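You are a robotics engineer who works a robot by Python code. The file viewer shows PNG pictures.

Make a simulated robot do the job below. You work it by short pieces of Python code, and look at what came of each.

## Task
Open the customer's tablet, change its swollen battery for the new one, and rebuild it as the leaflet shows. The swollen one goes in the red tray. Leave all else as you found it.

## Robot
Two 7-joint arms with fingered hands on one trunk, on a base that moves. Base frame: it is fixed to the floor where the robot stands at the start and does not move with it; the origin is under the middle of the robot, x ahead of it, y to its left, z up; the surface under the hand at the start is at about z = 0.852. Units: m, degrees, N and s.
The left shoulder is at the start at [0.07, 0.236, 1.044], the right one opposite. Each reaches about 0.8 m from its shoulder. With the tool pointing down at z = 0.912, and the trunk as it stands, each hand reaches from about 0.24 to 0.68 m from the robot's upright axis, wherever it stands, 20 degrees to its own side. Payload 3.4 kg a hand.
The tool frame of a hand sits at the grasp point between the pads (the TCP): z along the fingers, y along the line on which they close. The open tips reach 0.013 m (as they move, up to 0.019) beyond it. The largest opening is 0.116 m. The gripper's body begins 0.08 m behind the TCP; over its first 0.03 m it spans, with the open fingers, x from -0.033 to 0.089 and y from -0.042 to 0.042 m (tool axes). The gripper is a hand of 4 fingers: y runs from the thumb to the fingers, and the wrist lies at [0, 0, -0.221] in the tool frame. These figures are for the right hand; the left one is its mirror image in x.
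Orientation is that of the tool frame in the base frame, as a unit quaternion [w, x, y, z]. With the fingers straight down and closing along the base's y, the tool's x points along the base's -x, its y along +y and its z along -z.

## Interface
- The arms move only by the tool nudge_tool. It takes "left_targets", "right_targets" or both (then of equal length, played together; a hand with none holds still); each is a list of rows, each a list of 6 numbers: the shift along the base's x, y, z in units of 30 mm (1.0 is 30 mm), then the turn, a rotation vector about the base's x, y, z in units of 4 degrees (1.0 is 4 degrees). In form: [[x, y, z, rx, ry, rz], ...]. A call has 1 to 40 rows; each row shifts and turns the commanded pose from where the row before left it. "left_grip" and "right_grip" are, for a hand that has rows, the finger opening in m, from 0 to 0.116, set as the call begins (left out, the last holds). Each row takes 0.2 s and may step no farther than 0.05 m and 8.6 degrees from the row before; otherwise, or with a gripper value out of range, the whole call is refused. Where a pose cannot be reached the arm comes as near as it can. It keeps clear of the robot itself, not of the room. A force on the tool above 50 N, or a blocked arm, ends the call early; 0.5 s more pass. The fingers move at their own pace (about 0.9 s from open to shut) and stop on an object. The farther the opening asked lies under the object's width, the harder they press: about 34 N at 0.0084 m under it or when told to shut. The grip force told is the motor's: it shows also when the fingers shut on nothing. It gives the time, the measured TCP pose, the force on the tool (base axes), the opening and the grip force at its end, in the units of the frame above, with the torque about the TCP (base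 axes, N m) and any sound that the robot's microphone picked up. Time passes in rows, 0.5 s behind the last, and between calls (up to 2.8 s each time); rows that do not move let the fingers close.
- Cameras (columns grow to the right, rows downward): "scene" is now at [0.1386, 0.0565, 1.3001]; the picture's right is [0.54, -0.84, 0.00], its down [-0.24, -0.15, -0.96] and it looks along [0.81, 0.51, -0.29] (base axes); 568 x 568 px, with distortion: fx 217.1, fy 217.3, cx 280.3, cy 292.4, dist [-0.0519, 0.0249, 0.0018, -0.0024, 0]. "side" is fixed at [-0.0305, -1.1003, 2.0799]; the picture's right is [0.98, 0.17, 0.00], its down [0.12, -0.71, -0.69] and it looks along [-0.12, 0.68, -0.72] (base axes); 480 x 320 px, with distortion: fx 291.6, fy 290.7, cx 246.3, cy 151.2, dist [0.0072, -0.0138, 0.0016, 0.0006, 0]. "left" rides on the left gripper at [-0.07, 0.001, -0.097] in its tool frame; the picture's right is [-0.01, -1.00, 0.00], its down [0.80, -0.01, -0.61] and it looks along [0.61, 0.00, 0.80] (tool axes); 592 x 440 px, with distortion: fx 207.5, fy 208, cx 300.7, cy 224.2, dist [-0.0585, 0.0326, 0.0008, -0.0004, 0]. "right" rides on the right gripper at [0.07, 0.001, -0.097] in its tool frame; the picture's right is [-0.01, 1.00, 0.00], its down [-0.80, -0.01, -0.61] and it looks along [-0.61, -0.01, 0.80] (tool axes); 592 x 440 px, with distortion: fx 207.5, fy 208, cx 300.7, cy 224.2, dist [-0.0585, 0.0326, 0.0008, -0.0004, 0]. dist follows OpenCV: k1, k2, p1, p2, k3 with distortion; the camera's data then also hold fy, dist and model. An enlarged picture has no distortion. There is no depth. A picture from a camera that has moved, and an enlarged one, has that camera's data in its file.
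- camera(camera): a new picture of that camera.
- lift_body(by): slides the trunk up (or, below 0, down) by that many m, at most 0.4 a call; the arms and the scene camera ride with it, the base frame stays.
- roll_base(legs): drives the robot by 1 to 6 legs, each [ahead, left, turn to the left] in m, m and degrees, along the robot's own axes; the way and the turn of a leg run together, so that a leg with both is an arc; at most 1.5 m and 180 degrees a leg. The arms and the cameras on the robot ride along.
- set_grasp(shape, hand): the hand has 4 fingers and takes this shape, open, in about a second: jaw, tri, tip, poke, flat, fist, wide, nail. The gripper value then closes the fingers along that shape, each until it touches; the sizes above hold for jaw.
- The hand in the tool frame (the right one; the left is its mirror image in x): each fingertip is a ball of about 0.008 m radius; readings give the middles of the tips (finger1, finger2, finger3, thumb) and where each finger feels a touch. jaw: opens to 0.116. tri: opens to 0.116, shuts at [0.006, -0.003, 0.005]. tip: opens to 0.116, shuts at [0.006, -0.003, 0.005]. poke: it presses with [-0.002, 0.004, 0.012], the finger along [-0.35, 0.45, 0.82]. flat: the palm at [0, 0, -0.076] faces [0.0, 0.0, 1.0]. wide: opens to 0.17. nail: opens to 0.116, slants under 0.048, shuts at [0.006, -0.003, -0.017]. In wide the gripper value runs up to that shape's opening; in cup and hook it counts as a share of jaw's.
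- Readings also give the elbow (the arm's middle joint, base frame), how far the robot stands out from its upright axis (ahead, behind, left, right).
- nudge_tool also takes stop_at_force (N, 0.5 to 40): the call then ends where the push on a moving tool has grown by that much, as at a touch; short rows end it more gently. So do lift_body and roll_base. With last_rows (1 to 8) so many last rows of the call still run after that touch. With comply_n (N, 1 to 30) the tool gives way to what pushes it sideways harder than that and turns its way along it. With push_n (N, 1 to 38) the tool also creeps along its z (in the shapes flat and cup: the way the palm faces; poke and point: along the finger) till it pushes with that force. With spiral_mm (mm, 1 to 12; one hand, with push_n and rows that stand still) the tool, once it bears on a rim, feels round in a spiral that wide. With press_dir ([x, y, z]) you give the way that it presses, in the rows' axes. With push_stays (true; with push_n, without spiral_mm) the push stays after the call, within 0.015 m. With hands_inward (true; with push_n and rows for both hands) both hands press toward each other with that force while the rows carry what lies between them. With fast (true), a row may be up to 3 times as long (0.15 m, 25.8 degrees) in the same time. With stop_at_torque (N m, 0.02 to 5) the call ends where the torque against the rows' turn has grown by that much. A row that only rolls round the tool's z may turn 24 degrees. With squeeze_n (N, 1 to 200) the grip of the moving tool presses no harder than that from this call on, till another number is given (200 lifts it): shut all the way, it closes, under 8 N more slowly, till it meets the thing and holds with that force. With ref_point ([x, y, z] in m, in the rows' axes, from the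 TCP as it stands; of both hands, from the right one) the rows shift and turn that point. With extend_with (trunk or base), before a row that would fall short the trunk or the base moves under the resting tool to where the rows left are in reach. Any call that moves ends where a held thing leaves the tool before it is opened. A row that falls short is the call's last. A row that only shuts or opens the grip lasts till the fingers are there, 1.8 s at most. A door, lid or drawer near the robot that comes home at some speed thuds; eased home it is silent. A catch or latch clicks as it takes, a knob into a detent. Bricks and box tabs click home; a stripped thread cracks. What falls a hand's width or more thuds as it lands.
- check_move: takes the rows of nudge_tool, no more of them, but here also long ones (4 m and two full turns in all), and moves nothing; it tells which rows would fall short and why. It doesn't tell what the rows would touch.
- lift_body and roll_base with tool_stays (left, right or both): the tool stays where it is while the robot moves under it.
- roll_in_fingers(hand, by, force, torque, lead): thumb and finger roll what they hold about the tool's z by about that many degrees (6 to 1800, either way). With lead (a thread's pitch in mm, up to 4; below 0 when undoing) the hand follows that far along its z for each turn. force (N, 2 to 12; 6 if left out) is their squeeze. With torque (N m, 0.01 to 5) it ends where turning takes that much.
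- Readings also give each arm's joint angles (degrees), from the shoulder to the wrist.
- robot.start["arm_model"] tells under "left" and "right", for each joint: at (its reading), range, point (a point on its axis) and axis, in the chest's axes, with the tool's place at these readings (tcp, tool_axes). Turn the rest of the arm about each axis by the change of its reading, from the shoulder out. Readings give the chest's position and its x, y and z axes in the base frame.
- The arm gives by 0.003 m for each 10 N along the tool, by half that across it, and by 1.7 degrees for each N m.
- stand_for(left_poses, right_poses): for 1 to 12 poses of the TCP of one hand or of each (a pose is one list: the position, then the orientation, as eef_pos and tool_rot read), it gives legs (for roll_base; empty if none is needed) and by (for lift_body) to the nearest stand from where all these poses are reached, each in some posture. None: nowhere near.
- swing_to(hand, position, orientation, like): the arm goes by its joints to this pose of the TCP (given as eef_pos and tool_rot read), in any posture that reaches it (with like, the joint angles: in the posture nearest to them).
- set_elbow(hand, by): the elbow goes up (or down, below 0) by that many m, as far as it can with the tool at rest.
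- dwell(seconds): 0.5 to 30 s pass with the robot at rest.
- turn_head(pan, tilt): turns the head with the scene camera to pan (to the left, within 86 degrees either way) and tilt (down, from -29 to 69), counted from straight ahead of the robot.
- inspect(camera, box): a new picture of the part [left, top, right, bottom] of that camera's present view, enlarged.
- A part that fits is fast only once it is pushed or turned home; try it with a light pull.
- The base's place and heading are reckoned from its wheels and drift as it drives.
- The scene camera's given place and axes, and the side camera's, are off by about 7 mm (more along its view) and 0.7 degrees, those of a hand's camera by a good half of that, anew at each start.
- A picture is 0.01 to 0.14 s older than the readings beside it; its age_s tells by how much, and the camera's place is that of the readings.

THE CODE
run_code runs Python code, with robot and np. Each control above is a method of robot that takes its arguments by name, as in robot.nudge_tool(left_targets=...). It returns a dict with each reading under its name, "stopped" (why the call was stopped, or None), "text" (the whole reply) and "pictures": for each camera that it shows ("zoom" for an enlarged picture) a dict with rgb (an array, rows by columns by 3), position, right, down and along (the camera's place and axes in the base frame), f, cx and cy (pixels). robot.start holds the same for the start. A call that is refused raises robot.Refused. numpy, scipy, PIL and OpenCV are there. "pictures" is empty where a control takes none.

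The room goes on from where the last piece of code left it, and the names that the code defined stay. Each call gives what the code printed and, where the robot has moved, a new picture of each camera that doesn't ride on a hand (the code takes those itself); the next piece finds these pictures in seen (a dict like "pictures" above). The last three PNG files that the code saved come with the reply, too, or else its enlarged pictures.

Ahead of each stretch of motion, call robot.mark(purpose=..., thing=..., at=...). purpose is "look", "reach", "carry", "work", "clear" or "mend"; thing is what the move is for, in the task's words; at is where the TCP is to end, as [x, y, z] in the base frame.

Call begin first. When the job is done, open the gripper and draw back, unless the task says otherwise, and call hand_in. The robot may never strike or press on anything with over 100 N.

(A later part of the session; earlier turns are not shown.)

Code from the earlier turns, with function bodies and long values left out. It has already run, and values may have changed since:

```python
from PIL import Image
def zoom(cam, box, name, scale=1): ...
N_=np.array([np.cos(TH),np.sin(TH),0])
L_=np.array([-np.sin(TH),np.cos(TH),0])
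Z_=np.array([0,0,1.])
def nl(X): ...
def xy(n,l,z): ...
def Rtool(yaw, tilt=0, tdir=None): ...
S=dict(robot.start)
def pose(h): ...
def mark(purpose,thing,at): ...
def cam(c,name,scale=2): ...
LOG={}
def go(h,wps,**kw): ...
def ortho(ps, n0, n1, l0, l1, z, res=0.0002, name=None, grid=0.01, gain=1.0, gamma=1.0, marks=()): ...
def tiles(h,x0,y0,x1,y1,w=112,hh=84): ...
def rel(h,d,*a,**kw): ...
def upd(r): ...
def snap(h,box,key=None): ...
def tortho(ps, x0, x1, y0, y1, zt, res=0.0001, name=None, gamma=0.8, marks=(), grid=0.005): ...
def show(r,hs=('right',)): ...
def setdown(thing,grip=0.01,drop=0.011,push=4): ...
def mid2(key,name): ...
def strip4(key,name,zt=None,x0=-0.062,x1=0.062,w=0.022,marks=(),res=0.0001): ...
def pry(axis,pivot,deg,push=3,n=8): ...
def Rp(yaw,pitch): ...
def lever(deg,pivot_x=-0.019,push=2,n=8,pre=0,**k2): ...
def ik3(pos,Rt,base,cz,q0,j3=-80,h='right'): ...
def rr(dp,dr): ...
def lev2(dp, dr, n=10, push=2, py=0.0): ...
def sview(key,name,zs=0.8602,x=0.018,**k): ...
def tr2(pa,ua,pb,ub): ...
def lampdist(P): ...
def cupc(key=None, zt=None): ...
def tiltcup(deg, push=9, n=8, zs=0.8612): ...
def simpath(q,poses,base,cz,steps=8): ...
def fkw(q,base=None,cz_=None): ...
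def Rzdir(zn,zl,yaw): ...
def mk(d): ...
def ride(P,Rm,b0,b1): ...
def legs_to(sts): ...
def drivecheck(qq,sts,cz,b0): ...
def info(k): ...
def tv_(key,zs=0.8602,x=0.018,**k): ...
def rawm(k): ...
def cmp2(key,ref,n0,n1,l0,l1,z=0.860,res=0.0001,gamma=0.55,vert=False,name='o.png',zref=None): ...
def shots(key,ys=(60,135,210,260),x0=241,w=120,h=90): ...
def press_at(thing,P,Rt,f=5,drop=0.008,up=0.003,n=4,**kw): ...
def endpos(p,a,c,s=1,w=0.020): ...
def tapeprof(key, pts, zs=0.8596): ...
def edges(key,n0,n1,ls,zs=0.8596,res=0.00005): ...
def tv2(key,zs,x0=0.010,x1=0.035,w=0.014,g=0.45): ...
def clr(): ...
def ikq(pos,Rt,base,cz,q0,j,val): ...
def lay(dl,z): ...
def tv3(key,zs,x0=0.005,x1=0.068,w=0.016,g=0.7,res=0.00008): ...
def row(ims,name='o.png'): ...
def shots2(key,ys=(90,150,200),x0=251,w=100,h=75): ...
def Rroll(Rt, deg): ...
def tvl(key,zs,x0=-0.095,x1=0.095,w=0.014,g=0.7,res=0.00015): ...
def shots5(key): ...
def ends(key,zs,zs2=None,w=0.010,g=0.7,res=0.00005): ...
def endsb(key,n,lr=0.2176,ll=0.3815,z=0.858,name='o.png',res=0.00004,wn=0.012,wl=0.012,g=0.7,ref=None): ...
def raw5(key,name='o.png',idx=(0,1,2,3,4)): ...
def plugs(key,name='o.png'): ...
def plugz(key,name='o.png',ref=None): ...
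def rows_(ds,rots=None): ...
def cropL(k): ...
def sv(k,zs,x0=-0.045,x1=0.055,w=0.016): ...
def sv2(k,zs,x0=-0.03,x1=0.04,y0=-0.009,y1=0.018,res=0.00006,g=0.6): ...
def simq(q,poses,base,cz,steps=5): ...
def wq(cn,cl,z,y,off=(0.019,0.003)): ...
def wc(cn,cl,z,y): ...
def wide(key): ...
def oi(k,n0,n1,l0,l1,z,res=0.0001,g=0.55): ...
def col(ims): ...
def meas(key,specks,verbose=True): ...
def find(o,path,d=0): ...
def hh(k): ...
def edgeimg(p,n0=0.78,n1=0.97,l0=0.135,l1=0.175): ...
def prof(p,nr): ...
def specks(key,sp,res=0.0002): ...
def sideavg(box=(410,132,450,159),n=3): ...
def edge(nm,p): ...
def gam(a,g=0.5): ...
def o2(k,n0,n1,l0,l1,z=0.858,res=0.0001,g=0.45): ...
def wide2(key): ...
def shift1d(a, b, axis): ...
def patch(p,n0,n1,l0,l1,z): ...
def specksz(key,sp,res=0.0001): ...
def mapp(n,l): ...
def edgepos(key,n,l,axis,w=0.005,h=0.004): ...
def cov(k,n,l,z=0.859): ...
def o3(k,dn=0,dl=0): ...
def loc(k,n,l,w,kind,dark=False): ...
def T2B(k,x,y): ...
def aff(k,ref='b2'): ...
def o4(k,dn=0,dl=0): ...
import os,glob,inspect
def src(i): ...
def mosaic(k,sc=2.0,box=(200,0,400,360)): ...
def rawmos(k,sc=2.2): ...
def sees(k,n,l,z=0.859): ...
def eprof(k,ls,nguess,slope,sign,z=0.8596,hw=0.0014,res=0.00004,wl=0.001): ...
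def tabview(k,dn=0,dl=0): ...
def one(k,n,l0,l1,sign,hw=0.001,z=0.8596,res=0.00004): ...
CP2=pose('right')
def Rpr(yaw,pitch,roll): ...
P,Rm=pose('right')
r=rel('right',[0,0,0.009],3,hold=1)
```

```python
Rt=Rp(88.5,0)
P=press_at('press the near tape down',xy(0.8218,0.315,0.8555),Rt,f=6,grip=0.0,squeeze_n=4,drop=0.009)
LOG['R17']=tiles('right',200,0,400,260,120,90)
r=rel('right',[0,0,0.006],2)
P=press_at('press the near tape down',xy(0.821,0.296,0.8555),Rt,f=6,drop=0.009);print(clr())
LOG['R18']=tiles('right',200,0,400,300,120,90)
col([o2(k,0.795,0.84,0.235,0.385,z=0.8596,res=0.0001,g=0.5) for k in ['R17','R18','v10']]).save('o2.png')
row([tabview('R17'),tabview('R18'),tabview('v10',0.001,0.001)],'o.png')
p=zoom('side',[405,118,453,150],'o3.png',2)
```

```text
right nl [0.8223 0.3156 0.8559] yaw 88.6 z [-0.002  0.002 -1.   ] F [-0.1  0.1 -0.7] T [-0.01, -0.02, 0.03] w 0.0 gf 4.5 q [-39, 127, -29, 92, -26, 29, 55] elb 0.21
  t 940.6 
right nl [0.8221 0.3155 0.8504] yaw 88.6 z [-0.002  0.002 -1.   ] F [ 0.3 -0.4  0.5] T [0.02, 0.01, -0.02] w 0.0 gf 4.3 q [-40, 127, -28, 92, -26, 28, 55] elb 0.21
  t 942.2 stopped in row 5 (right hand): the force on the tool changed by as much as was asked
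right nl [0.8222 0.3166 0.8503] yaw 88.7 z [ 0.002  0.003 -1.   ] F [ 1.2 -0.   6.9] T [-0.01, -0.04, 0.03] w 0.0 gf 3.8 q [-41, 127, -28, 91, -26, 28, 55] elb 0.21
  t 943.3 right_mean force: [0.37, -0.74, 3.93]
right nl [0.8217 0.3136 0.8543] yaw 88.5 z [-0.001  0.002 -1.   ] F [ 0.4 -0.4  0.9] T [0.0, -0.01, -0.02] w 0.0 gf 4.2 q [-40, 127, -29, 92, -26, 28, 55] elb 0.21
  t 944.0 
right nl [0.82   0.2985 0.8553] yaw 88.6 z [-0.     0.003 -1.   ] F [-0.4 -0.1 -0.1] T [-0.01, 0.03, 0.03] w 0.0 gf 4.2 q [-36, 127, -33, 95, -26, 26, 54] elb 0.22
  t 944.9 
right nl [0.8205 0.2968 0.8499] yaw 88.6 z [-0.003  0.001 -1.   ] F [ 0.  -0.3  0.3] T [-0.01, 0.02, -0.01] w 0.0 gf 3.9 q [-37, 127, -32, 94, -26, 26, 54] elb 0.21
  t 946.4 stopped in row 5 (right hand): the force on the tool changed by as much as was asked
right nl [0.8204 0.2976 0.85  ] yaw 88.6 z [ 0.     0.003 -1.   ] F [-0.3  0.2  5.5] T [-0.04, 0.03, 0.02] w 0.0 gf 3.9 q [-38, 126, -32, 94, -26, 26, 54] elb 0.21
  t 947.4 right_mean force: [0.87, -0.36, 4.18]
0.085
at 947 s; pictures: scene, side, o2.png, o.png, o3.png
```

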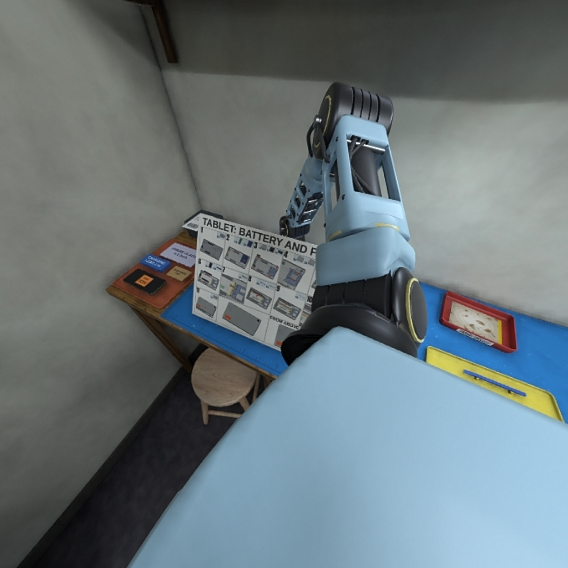

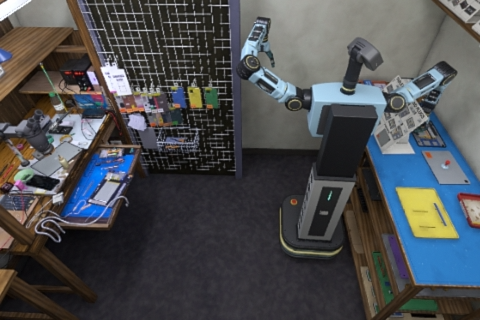

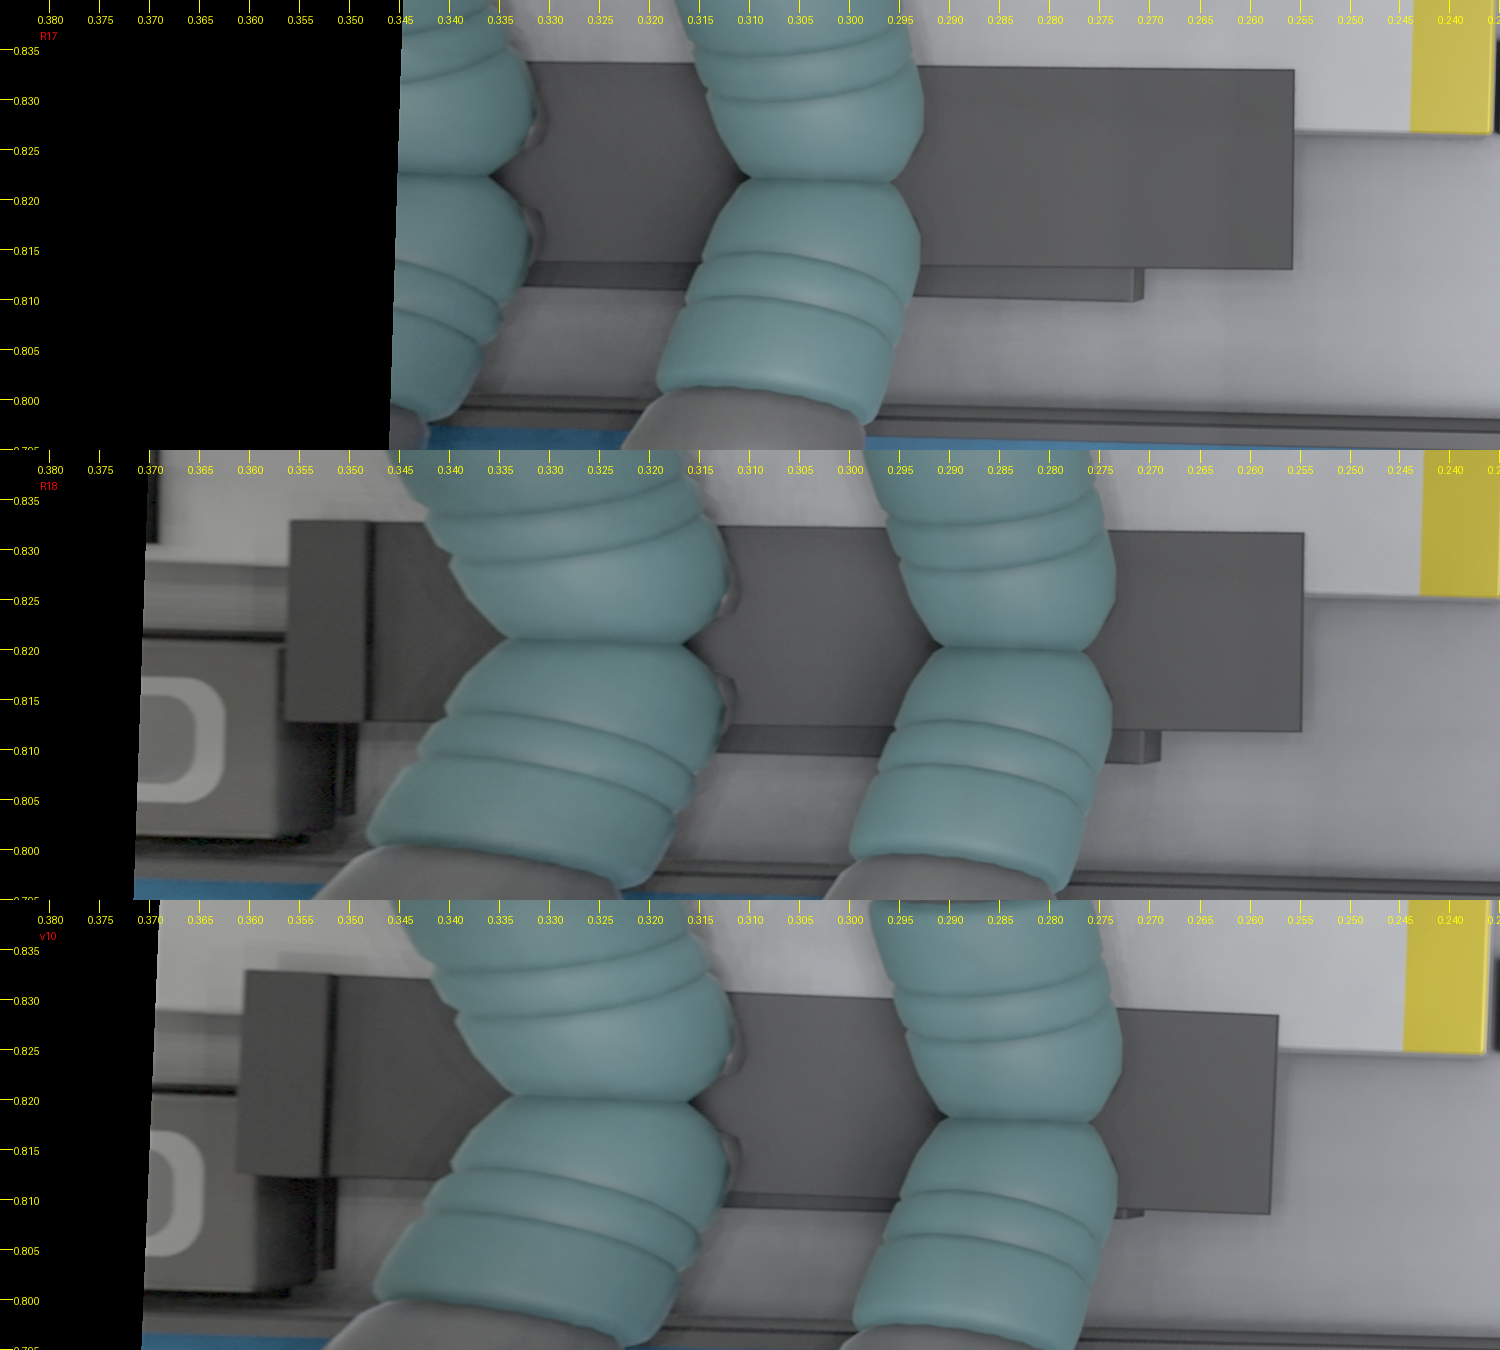

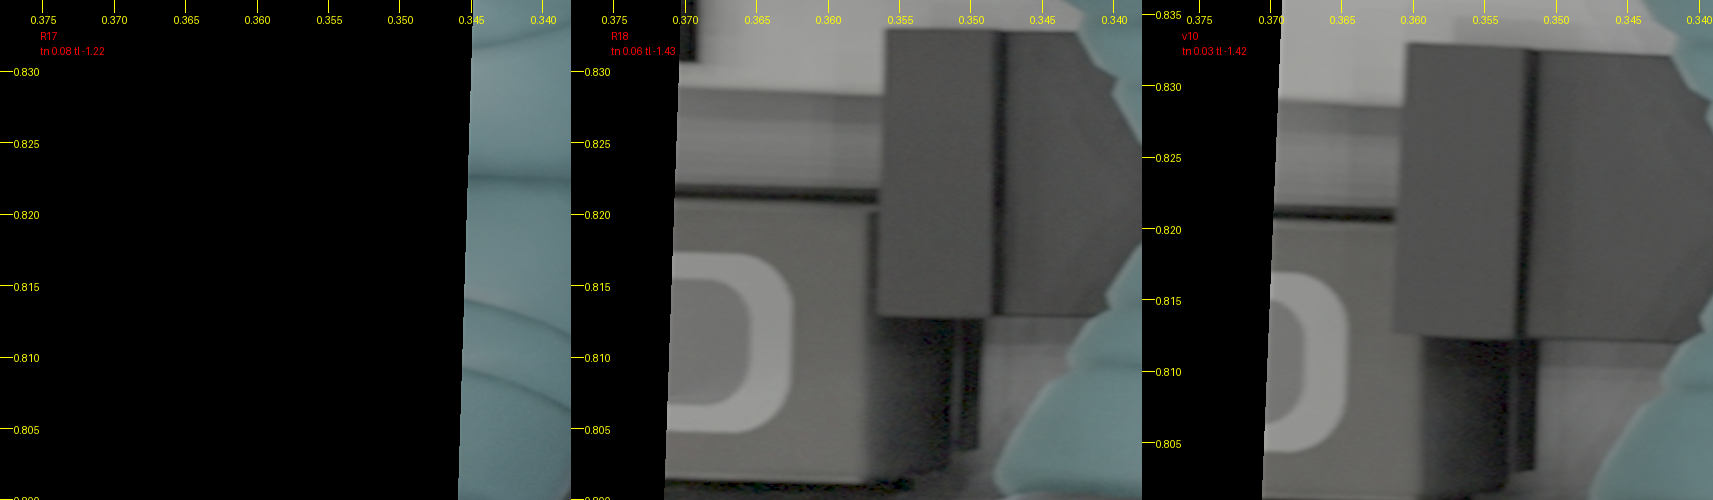

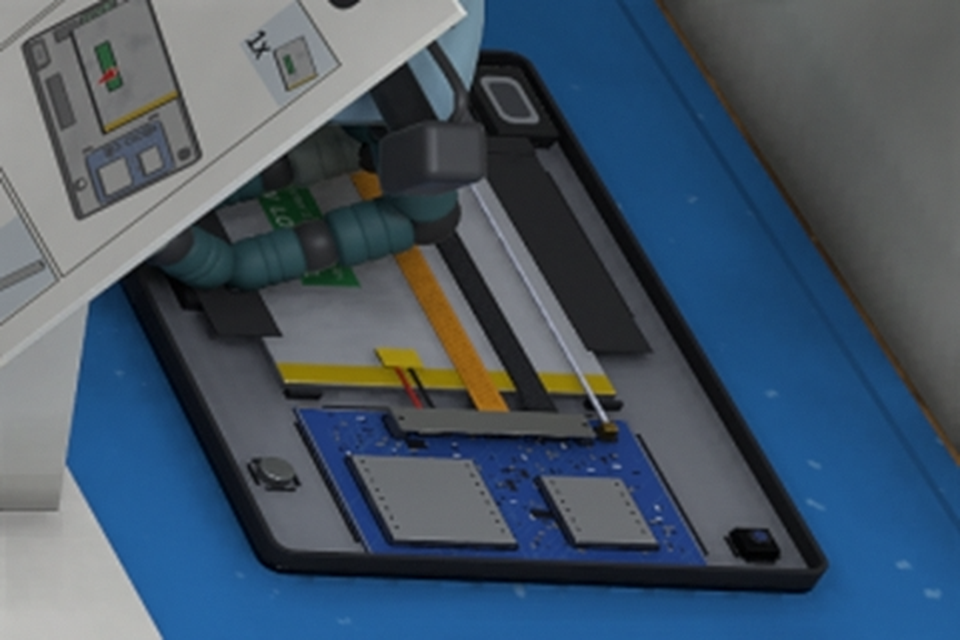

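```python
mark('clear','near tape',pose('right')[0]+0.052*Z_)
r=upd(robot.lift_body(by=0.052));show(r);print(S['chest position'],clr())
LOG['F2']=[snap('right',[x,y,x+120,y+90]) for y in (0,70,140,210) for x in (0,90,180,270,360)]
ortho(LOG['F2'],0.785,0.965,0.14,0.41,0.858,0.0002,'o.png',gamma=0.6,grid=0.01)
p=zoom('side',[405,118,453,150],'o3.png',2)
b=S['robot x, y, heading'];cz=S['chest position'][2];q=S['right_joint angles']
cc=CP2[0]+CP2[1]@np.array([0.0185,0.0005,0]);print(nl(cc))
W=[(xy(0.84,0.16,0.925),Rtool(135)),wq(*nl(cc)[:2],0.925,180.5,off=(0.0185,0.0005))]
print(simq(q,W+[wq(*nl(cc)[:2],0.877,180.5),wq(*nl(cc)[:2],0.897,180),wq(0.8762,0.275,0.897,178),wq(0.8762,0.275,0.88,178),(xy(0.8587,0.2663,0.8874),Rroll(Rtool(178),-26))],b,cz))
ortho(LOG['R3'],0.76,0.98,-0.16,0.16,0.857,0.0003,'o2.png',gamma=0.8,grid=0.02);0
```

```text
right nl [0.821  0.2982 0.8983] yaw 88.6 z [-0.003  0.002 -1.   ] F [ 0.3 -1.1 -0.5] T [-0.02, -0.01, 0.01] w 0.0 gf 3.7 q [-38, 127, -32, 94, -25, 26, 53] elb 0.26
  t 948.6 
[0.2374, 0.0564, 1.2771] 0.104
[0.8768 0.0005 0.8769]
({'err': np.float64(0.0), 'clr': np.float64(0.109), 'lamp': np.float64(0.099), 'jump': 28, 'mar': 13}, [array([ -1., 126., -71., 107., -38.,  24.,  -1.]), array([  37.,  133., -112.,  104.,  -45.,   29.,  -67.]), array([  40.,  124., -118.,   99.,  -44.,   24.,  -67.]), array([  38.,  128., -115.,  101.,  -45.,   26.,  -66.]), array([ 15., 102., -58.,  88., -73.,  49., -16.]), array([ 15.,  99., -59.,  86., -74.,  48., -16.]), array([ 44., 110., -99.,  96., -37.,  17., -57.])])
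at 949 s; pictures: scene, side, o.png, o3.png, o2.png
```

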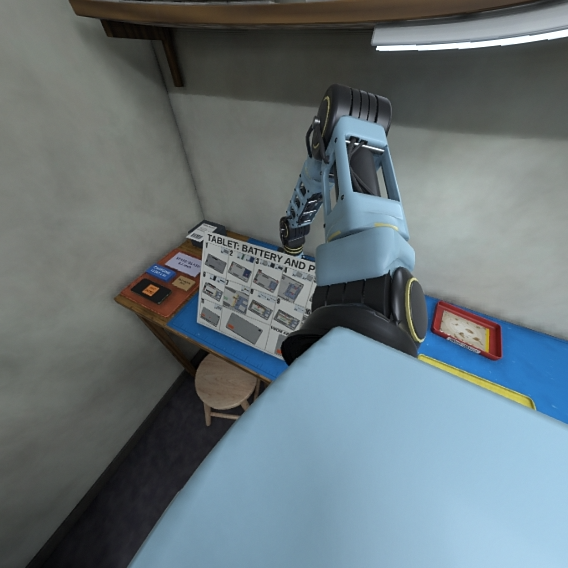

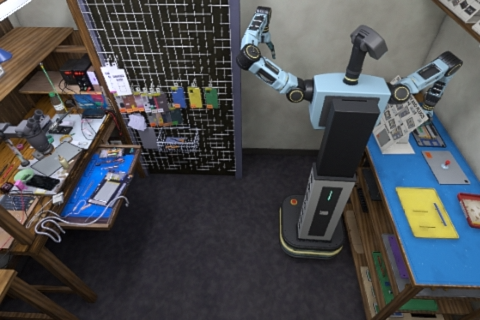

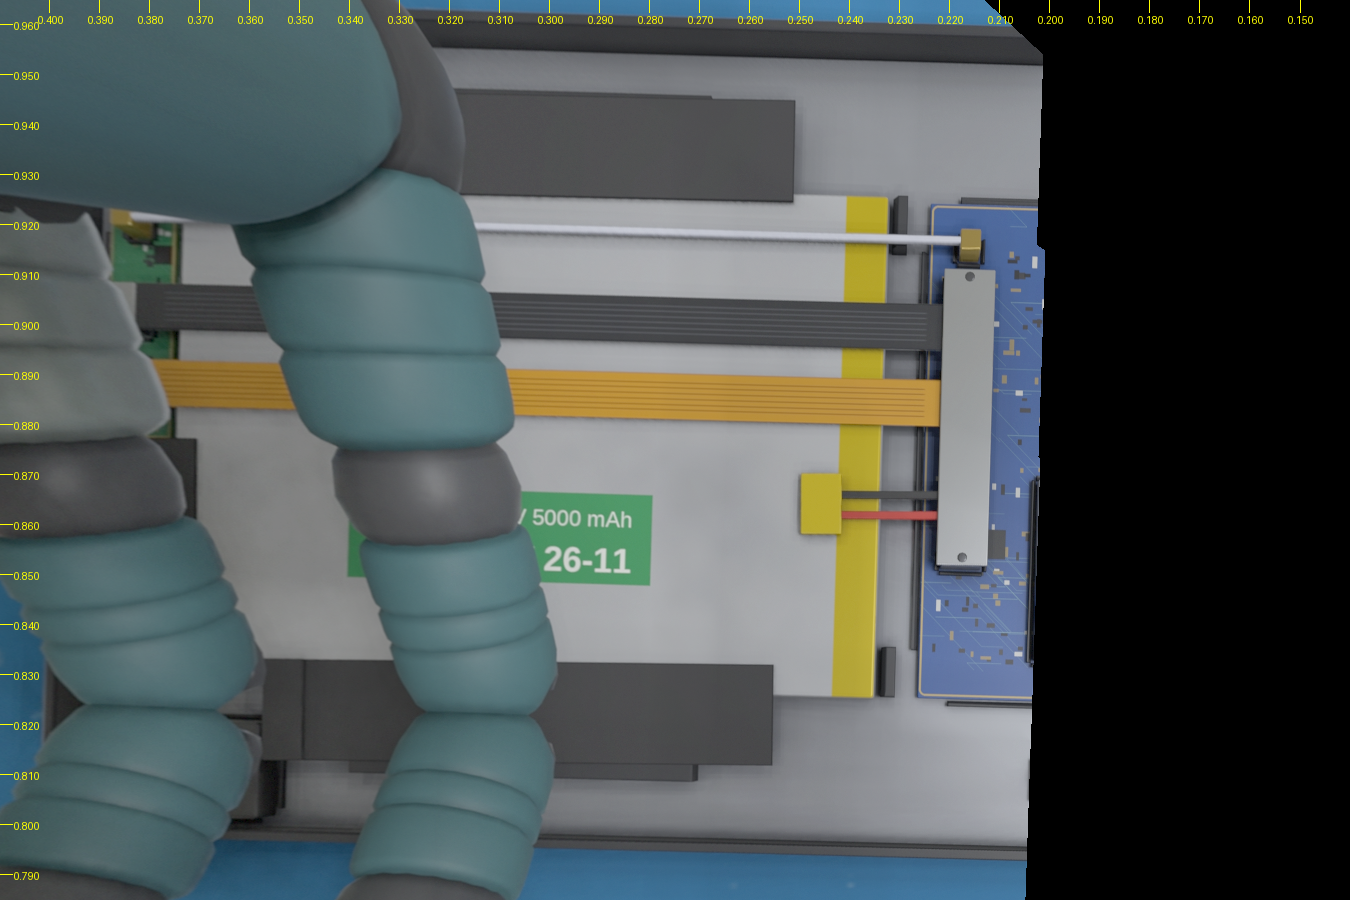

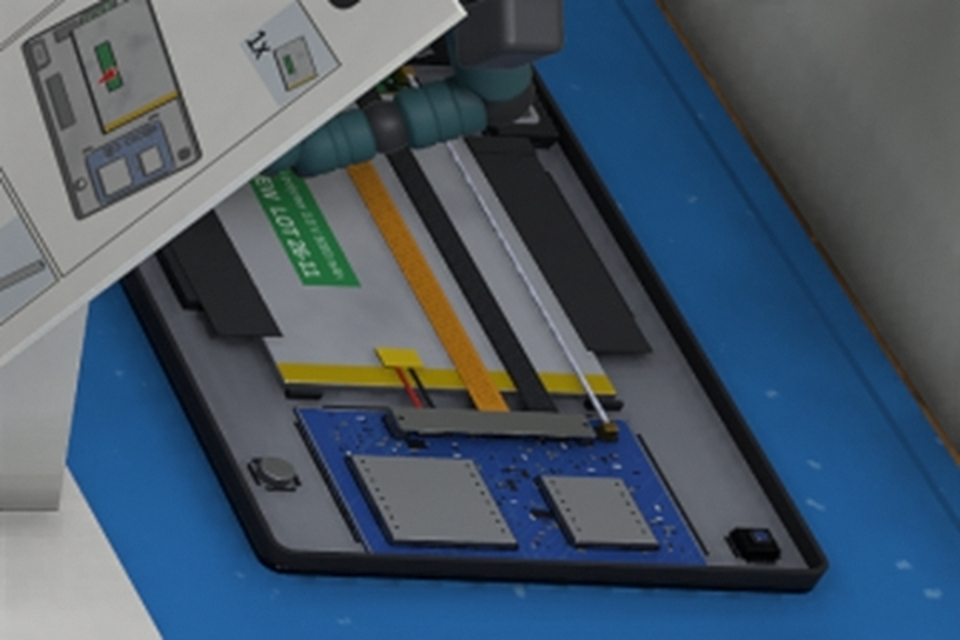

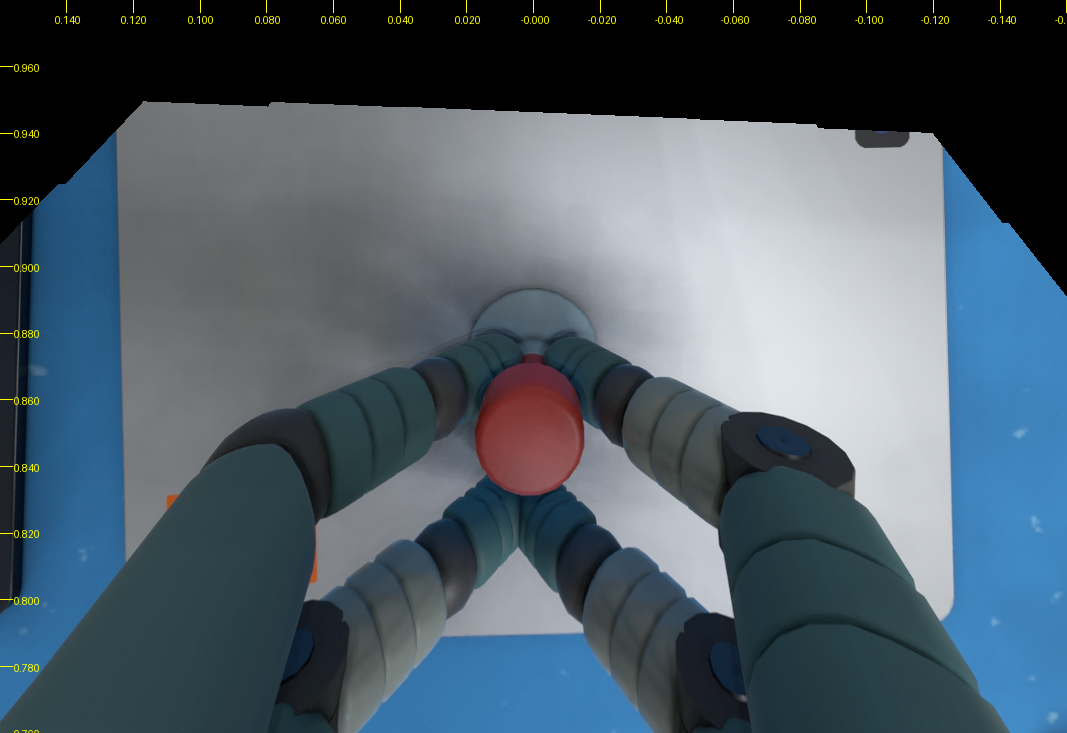

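```python
W=[(xy(0.84,0.16,0.925),Rtool(135)),wq(0.8765,0.0005,0.928,181.0,off=(0.0185,0.0005))]
mark('reach','suction cup on the cover',wq(0.8765,0.0005,0.877,181.0,off=(0.0185,0.0005))[0])
r=go('right',W,hold=1);print(clr(),lampdist(np.array(S['right_elbow'])))
r=upd(robot.set_grasp(shape='tri',hand='right'));show(r)
wide('R19')
ortho(LOG['R19'],0.76,0.98,-0.16,0.42,0.857,0.0004,'o.png',gamma=0.8,grid=0.02,marks=[(0.8765,0.0005)])
ortho(LOG['R19'],0.845,0.905,-0.03,0.03,0.857,0.0001,'o2.png',gamma=0.8,grid=0.005,marks=[(0.8765,0.0005)]);0
```

```text
right nl [ 0.8565 -0.0006  0.9288] yaw 180.9 z [-0.     0.008 -1.   ] F [ 0.7  0.7 -0.2] T [0.04, -0.01, 0.02] w 0.0 gf 4.4 q [38, 133, -112, 103, -45, 29, -68] elb 0.31
  t 951.8 
0.171 0.13146137740208969
right nl [ 0.8566 -0.0002  0.9289] yaw 180.8 z [-0.     0.006 -1.   ] F [-0.1  0.7  0.5] T [0.02, 0.02, -0.03] w 0.1146 gf 0.0 q [38, 133, -112, 103, -45, 29, -68] elb 0.31
  t 952.7
at 953 s; pictures: scene, side, o.png, o2.png
```

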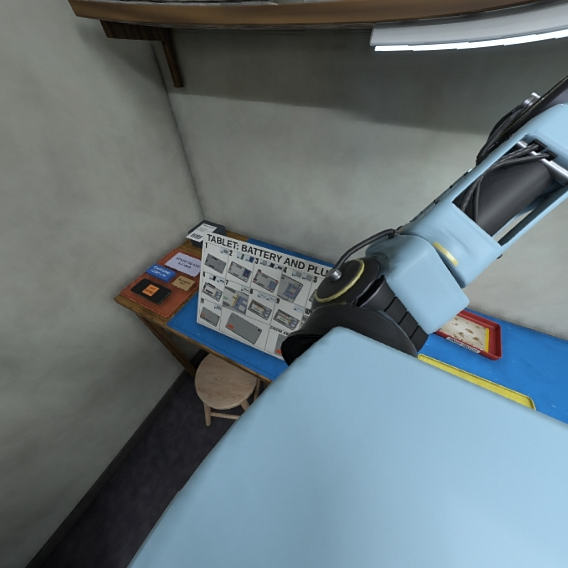

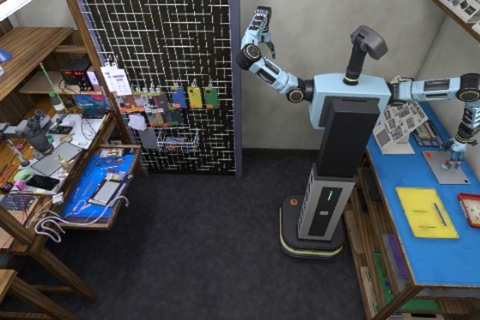

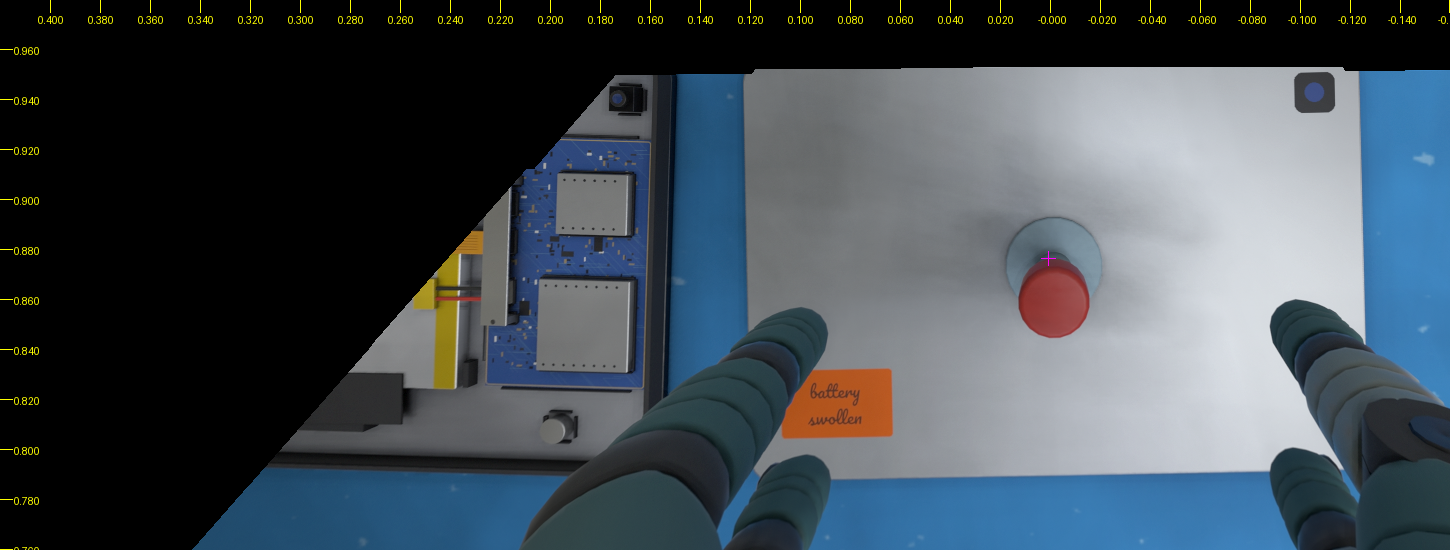

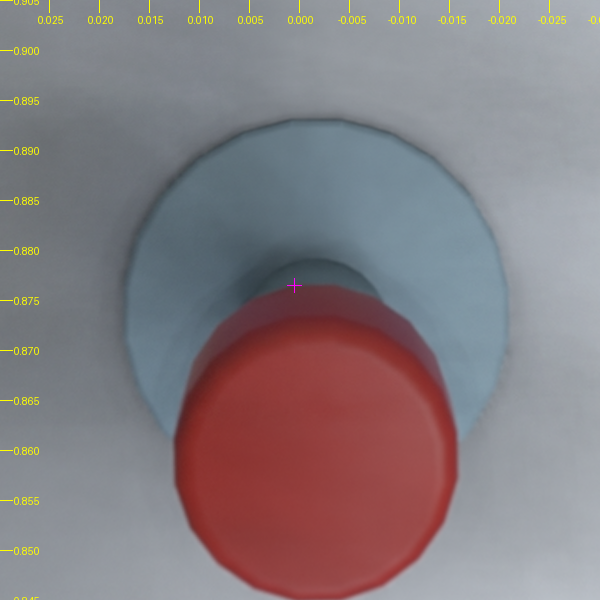

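```python
P,Rm=pose('right')
r=go('right',[(P+0.0003*N_-0.0004*L_+(0.8768-P[2])*Z_,Rtool(180.9))],v=0.012,grip=0.046,hold=1)
a=snap('right',[241,130,361,220],'R20')
r=upd(robot.nudge_tool(right_targets=[[0]*6]*2,right_grip=0.0,squeeze_n=25));show(r);print(S['right_fingertips'])
c=snap('right',[241,130,361,220],'R21')
row([Image.fromarray(x['rgb']) for x in (a,c,LOG['R1z'])],'o2.png');Image.new('RGB',(8,8)).save('o.png')
```

```text
right nl [0.8576 0.0004 0.8781] yaw 181.2 z [ 0.002  0.001 -1.   ] F [-0.2 -0.8 -0.1] T [0.01, 0.02, 0.01] w 0.0446 gf 0.1 q [42, 124, -119, 98, -44, 24, -68] elb 0.28
  t 954.6 
right nl [0.8578 0.0003 0.8778] yaw 181.2 z [ 0.001  0.    -1.   ] F [-1.2  0.2  1.1] T [0.04, 0.03, -0.02] w 0.004 gf 24.8 q [42, 124, -119, 98, -44, 24, -68] elb 0.28
  t 956.6 right_mean force: [-0.17, 0.25, 0.11] | right_touch: [[0.0182, 0.0074, 0.0048], -, -, [0.018, -0.0052, 0.0052]]
[[0.019, 0.0121, 0.0036], [-0.0189, 0.007, 0.0043], [-0.0196, -0.0051, 0.0049], [0.0189, -0.0114, 0.0034]]
at 957 s; pictures: scene, side, o2.png, o.png
```

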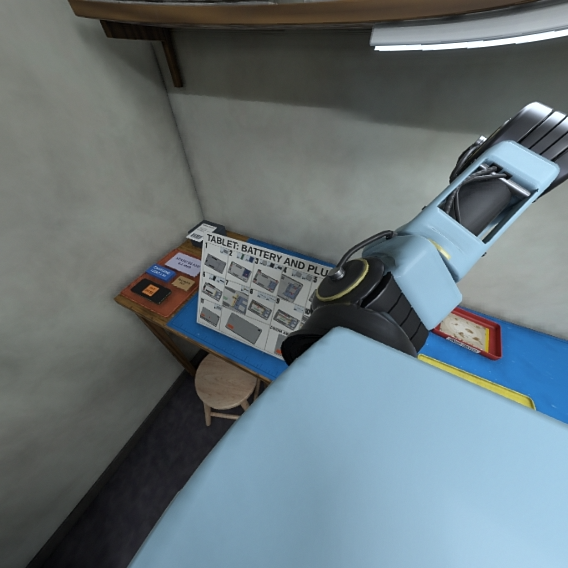

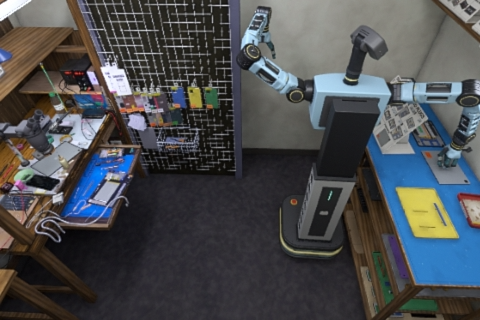

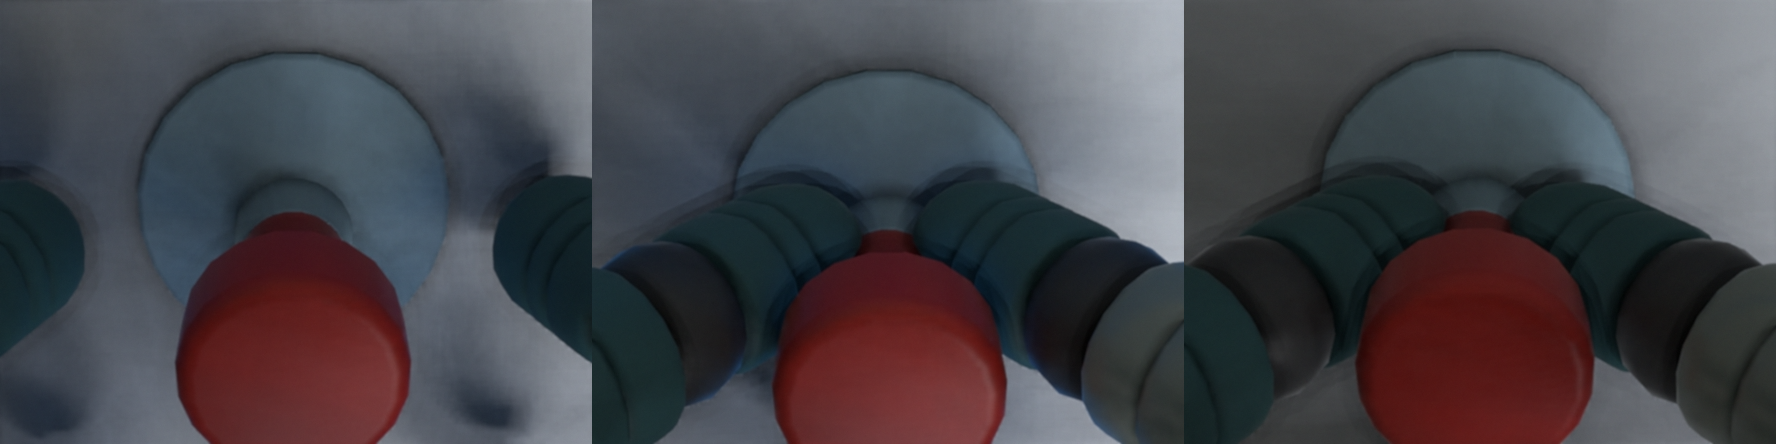

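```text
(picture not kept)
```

```python
mark('carry','back cover',xy(0.8585,0.278,0.883))
r=rel('right',[0,0,0.02],5,hold=2)
F=nl(np.array(S['right_mean force']));print(F)
assert -1.8<F[2]<-0.55
wide('R22')
P,Rm=pose('right')
W=[(xy(0.8595,0.25,0.899),Rtool(178.6)),(xy(0.8597,0.2775,0.894),Rtool(178.4))]
b=S['robot x, y, heading'];cz=S['chest position'][2];q=S['right_joint angles'];print(simq(q,W,b,cz))
a=tortho(LOG['R22'],-0.08,0.09,-0.135,0.135,0.0196,0.0003,None,gamma=0.8,grid=0.01);c=tortho(LOG['R2'],-0.08,0.09,-0.135,0.135,0.0196,0.0003,None,gamma=0.8,grid=0.01)
row([a,c],'o2.png')
p=zoom('side',[410,145,480,195],'o3.png',2)
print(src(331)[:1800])
```

```text
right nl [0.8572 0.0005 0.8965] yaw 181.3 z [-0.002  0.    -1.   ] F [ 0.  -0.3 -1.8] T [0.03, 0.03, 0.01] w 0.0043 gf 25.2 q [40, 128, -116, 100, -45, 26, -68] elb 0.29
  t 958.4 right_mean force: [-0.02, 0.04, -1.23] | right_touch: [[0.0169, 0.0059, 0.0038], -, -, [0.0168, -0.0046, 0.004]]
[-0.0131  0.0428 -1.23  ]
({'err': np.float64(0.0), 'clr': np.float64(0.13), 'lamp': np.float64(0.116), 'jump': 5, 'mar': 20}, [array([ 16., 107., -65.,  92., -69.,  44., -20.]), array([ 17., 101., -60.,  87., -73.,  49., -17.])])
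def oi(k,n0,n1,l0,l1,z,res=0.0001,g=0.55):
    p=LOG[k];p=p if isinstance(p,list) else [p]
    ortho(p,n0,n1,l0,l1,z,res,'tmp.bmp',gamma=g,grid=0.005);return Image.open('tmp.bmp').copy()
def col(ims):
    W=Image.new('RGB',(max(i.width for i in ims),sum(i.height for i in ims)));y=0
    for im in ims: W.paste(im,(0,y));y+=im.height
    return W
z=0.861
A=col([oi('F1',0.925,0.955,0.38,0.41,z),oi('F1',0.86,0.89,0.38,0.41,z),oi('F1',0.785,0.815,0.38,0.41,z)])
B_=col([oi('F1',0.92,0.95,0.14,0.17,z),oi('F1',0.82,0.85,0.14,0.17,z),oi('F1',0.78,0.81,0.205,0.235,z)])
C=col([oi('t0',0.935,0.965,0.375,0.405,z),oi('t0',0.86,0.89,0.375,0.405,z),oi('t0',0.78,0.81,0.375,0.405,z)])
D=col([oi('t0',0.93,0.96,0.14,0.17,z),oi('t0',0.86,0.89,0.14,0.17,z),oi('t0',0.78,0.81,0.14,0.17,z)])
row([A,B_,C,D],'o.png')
at 959 s; pictures: scene, side, o2.png, o3.png
```

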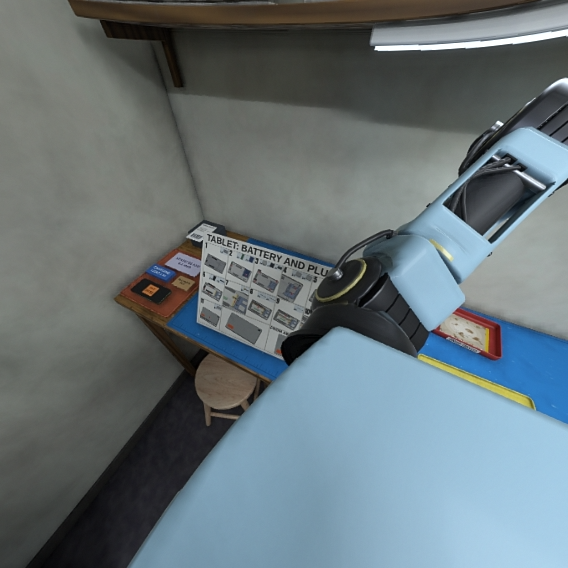

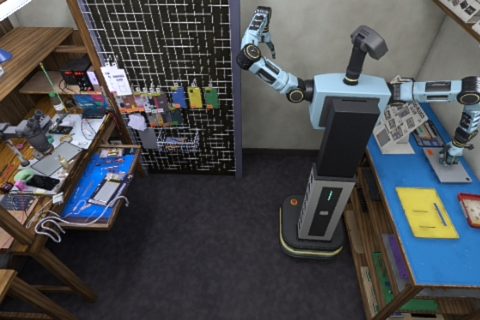

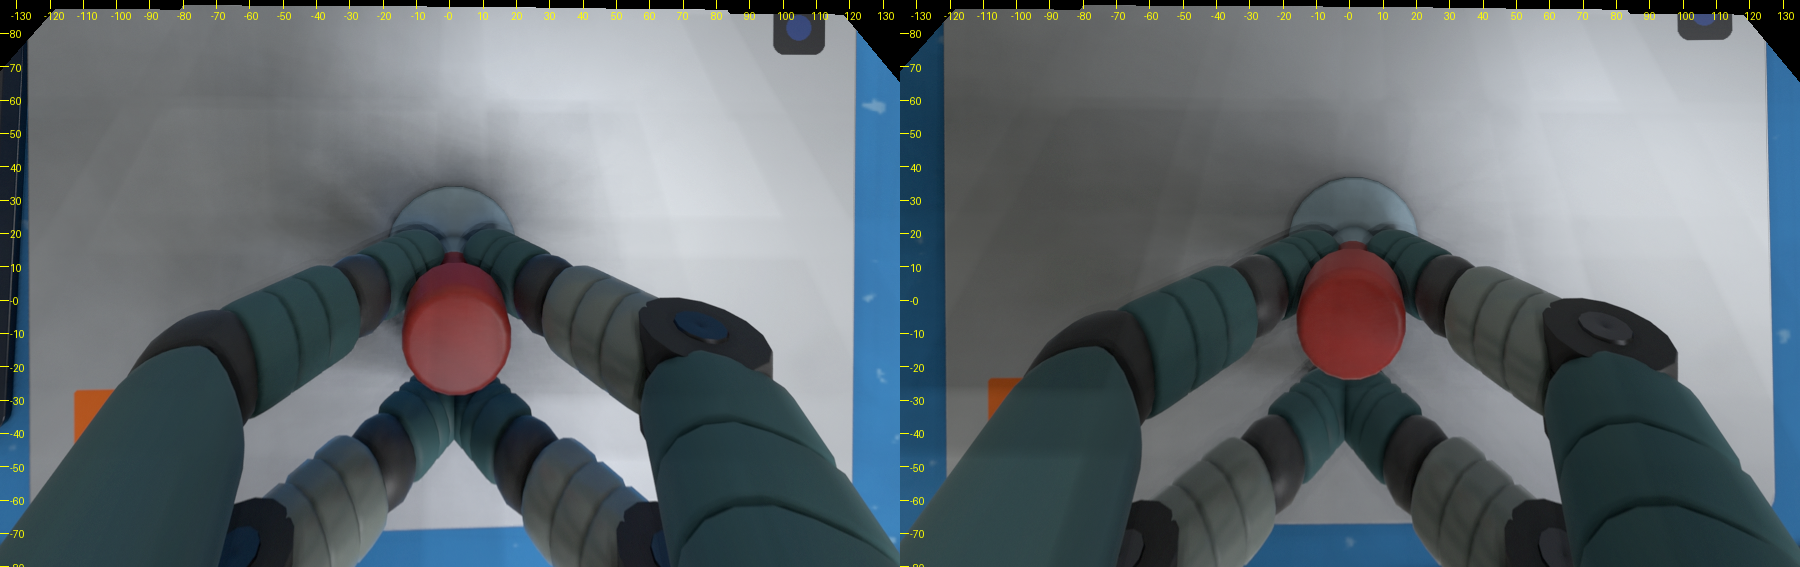

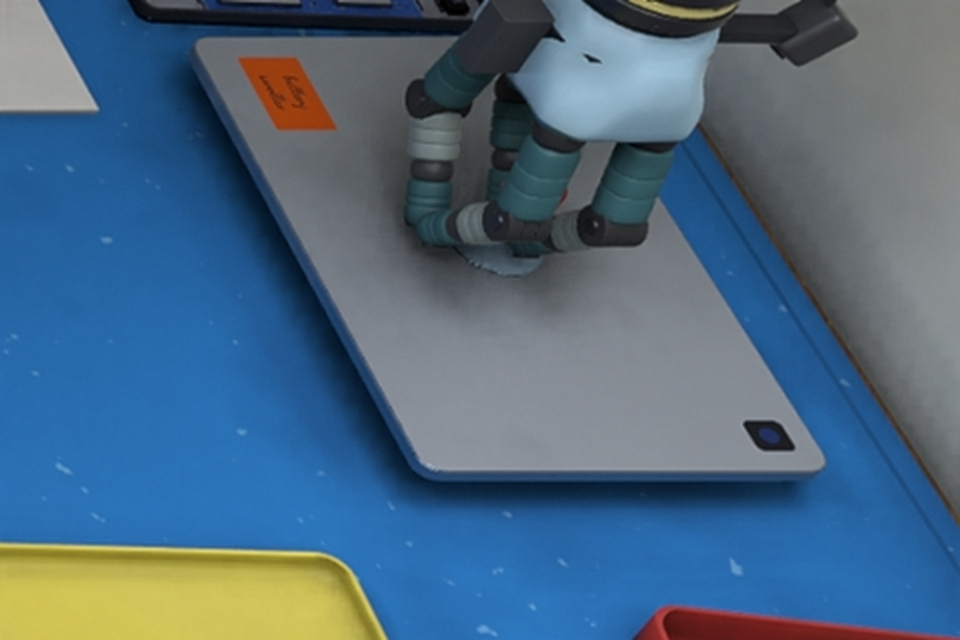

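```python
W=[(xy(0.8595,0.04,0.902),Rtool(180.5)),(xy(0.8605,0.25,0.902),Rtool(178.6)),(xy(0.8607,0.2775,0.897),Rtool(178.4))]
r=go('right',W,v=0.024,hold=2);print(clr(),lampdist(np.array(S['right_elbow'])))
wide('R23')
a=tortho(LOG['R23'],-0.08,0.09,-0.135,0.135,0.0196,0.0003,None,gamma=0.8,grid=0.01);c=tortho(LOG['R1'],-0.08,0.09,-0.135,0.135,0.0196,0.0003,None,gamma=0.8,grid=0.01)
row([a,c],'o2.png')
p=zoom('side',[405,118,453,150],'o3.png',2)
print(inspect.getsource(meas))
```

```text
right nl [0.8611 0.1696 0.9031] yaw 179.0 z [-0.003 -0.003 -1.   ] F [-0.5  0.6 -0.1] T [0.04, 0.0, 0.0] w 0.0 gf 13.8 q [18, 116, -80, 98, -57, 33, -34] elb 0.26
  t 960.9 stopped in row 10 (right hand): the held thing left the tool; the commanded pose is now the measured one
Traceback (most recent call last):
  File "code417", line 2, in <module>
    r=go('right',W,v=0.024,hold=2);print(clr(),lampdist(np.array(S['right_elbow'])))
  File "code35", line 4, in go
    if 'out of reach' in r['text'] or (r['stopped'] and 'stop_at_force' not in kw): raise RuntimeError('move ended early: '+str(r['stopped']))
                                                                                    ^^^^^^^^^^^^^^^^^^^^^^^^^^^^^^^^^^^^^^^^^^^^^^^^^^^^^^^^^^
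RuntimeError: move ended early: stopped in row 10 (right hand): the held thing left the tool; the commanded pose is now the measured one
at 961 s; pictures: scene, side
```

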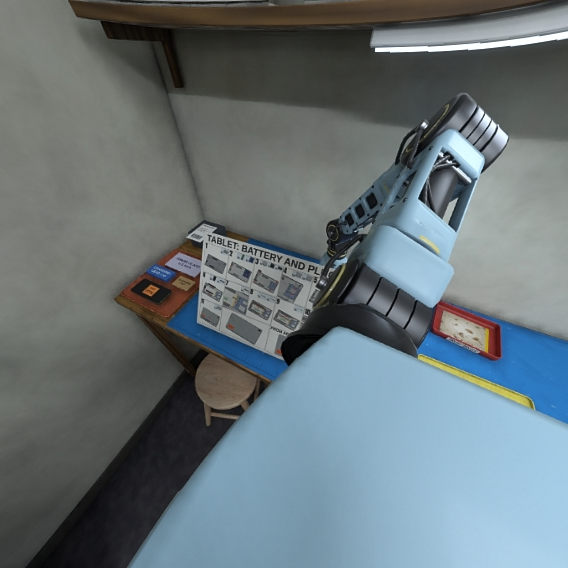

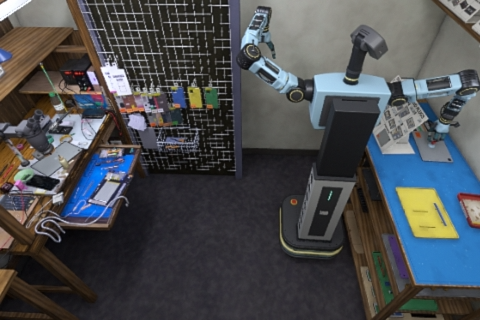

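```python
wide('R24')
ortho(LOG['R24'],0.74,0.98,-0.06,0.42,0.862,0.00035,'o.png',gamma=0.8,grid=0.02)
p=zoom('side',[400,115,472,175],'o3.png',2)
cam('right','o2.png',2);print(S['right_fingertips'])
```

```text
[[0.0193, 0.007, 0.005], [-0.0193, 0.0073, 0.0049], [-0.0192, -0.006, 0.0049], [0.0193, -0.0079, 0.0052]]
at 961 s; pictures: o.png, o3.png, o2.png
```

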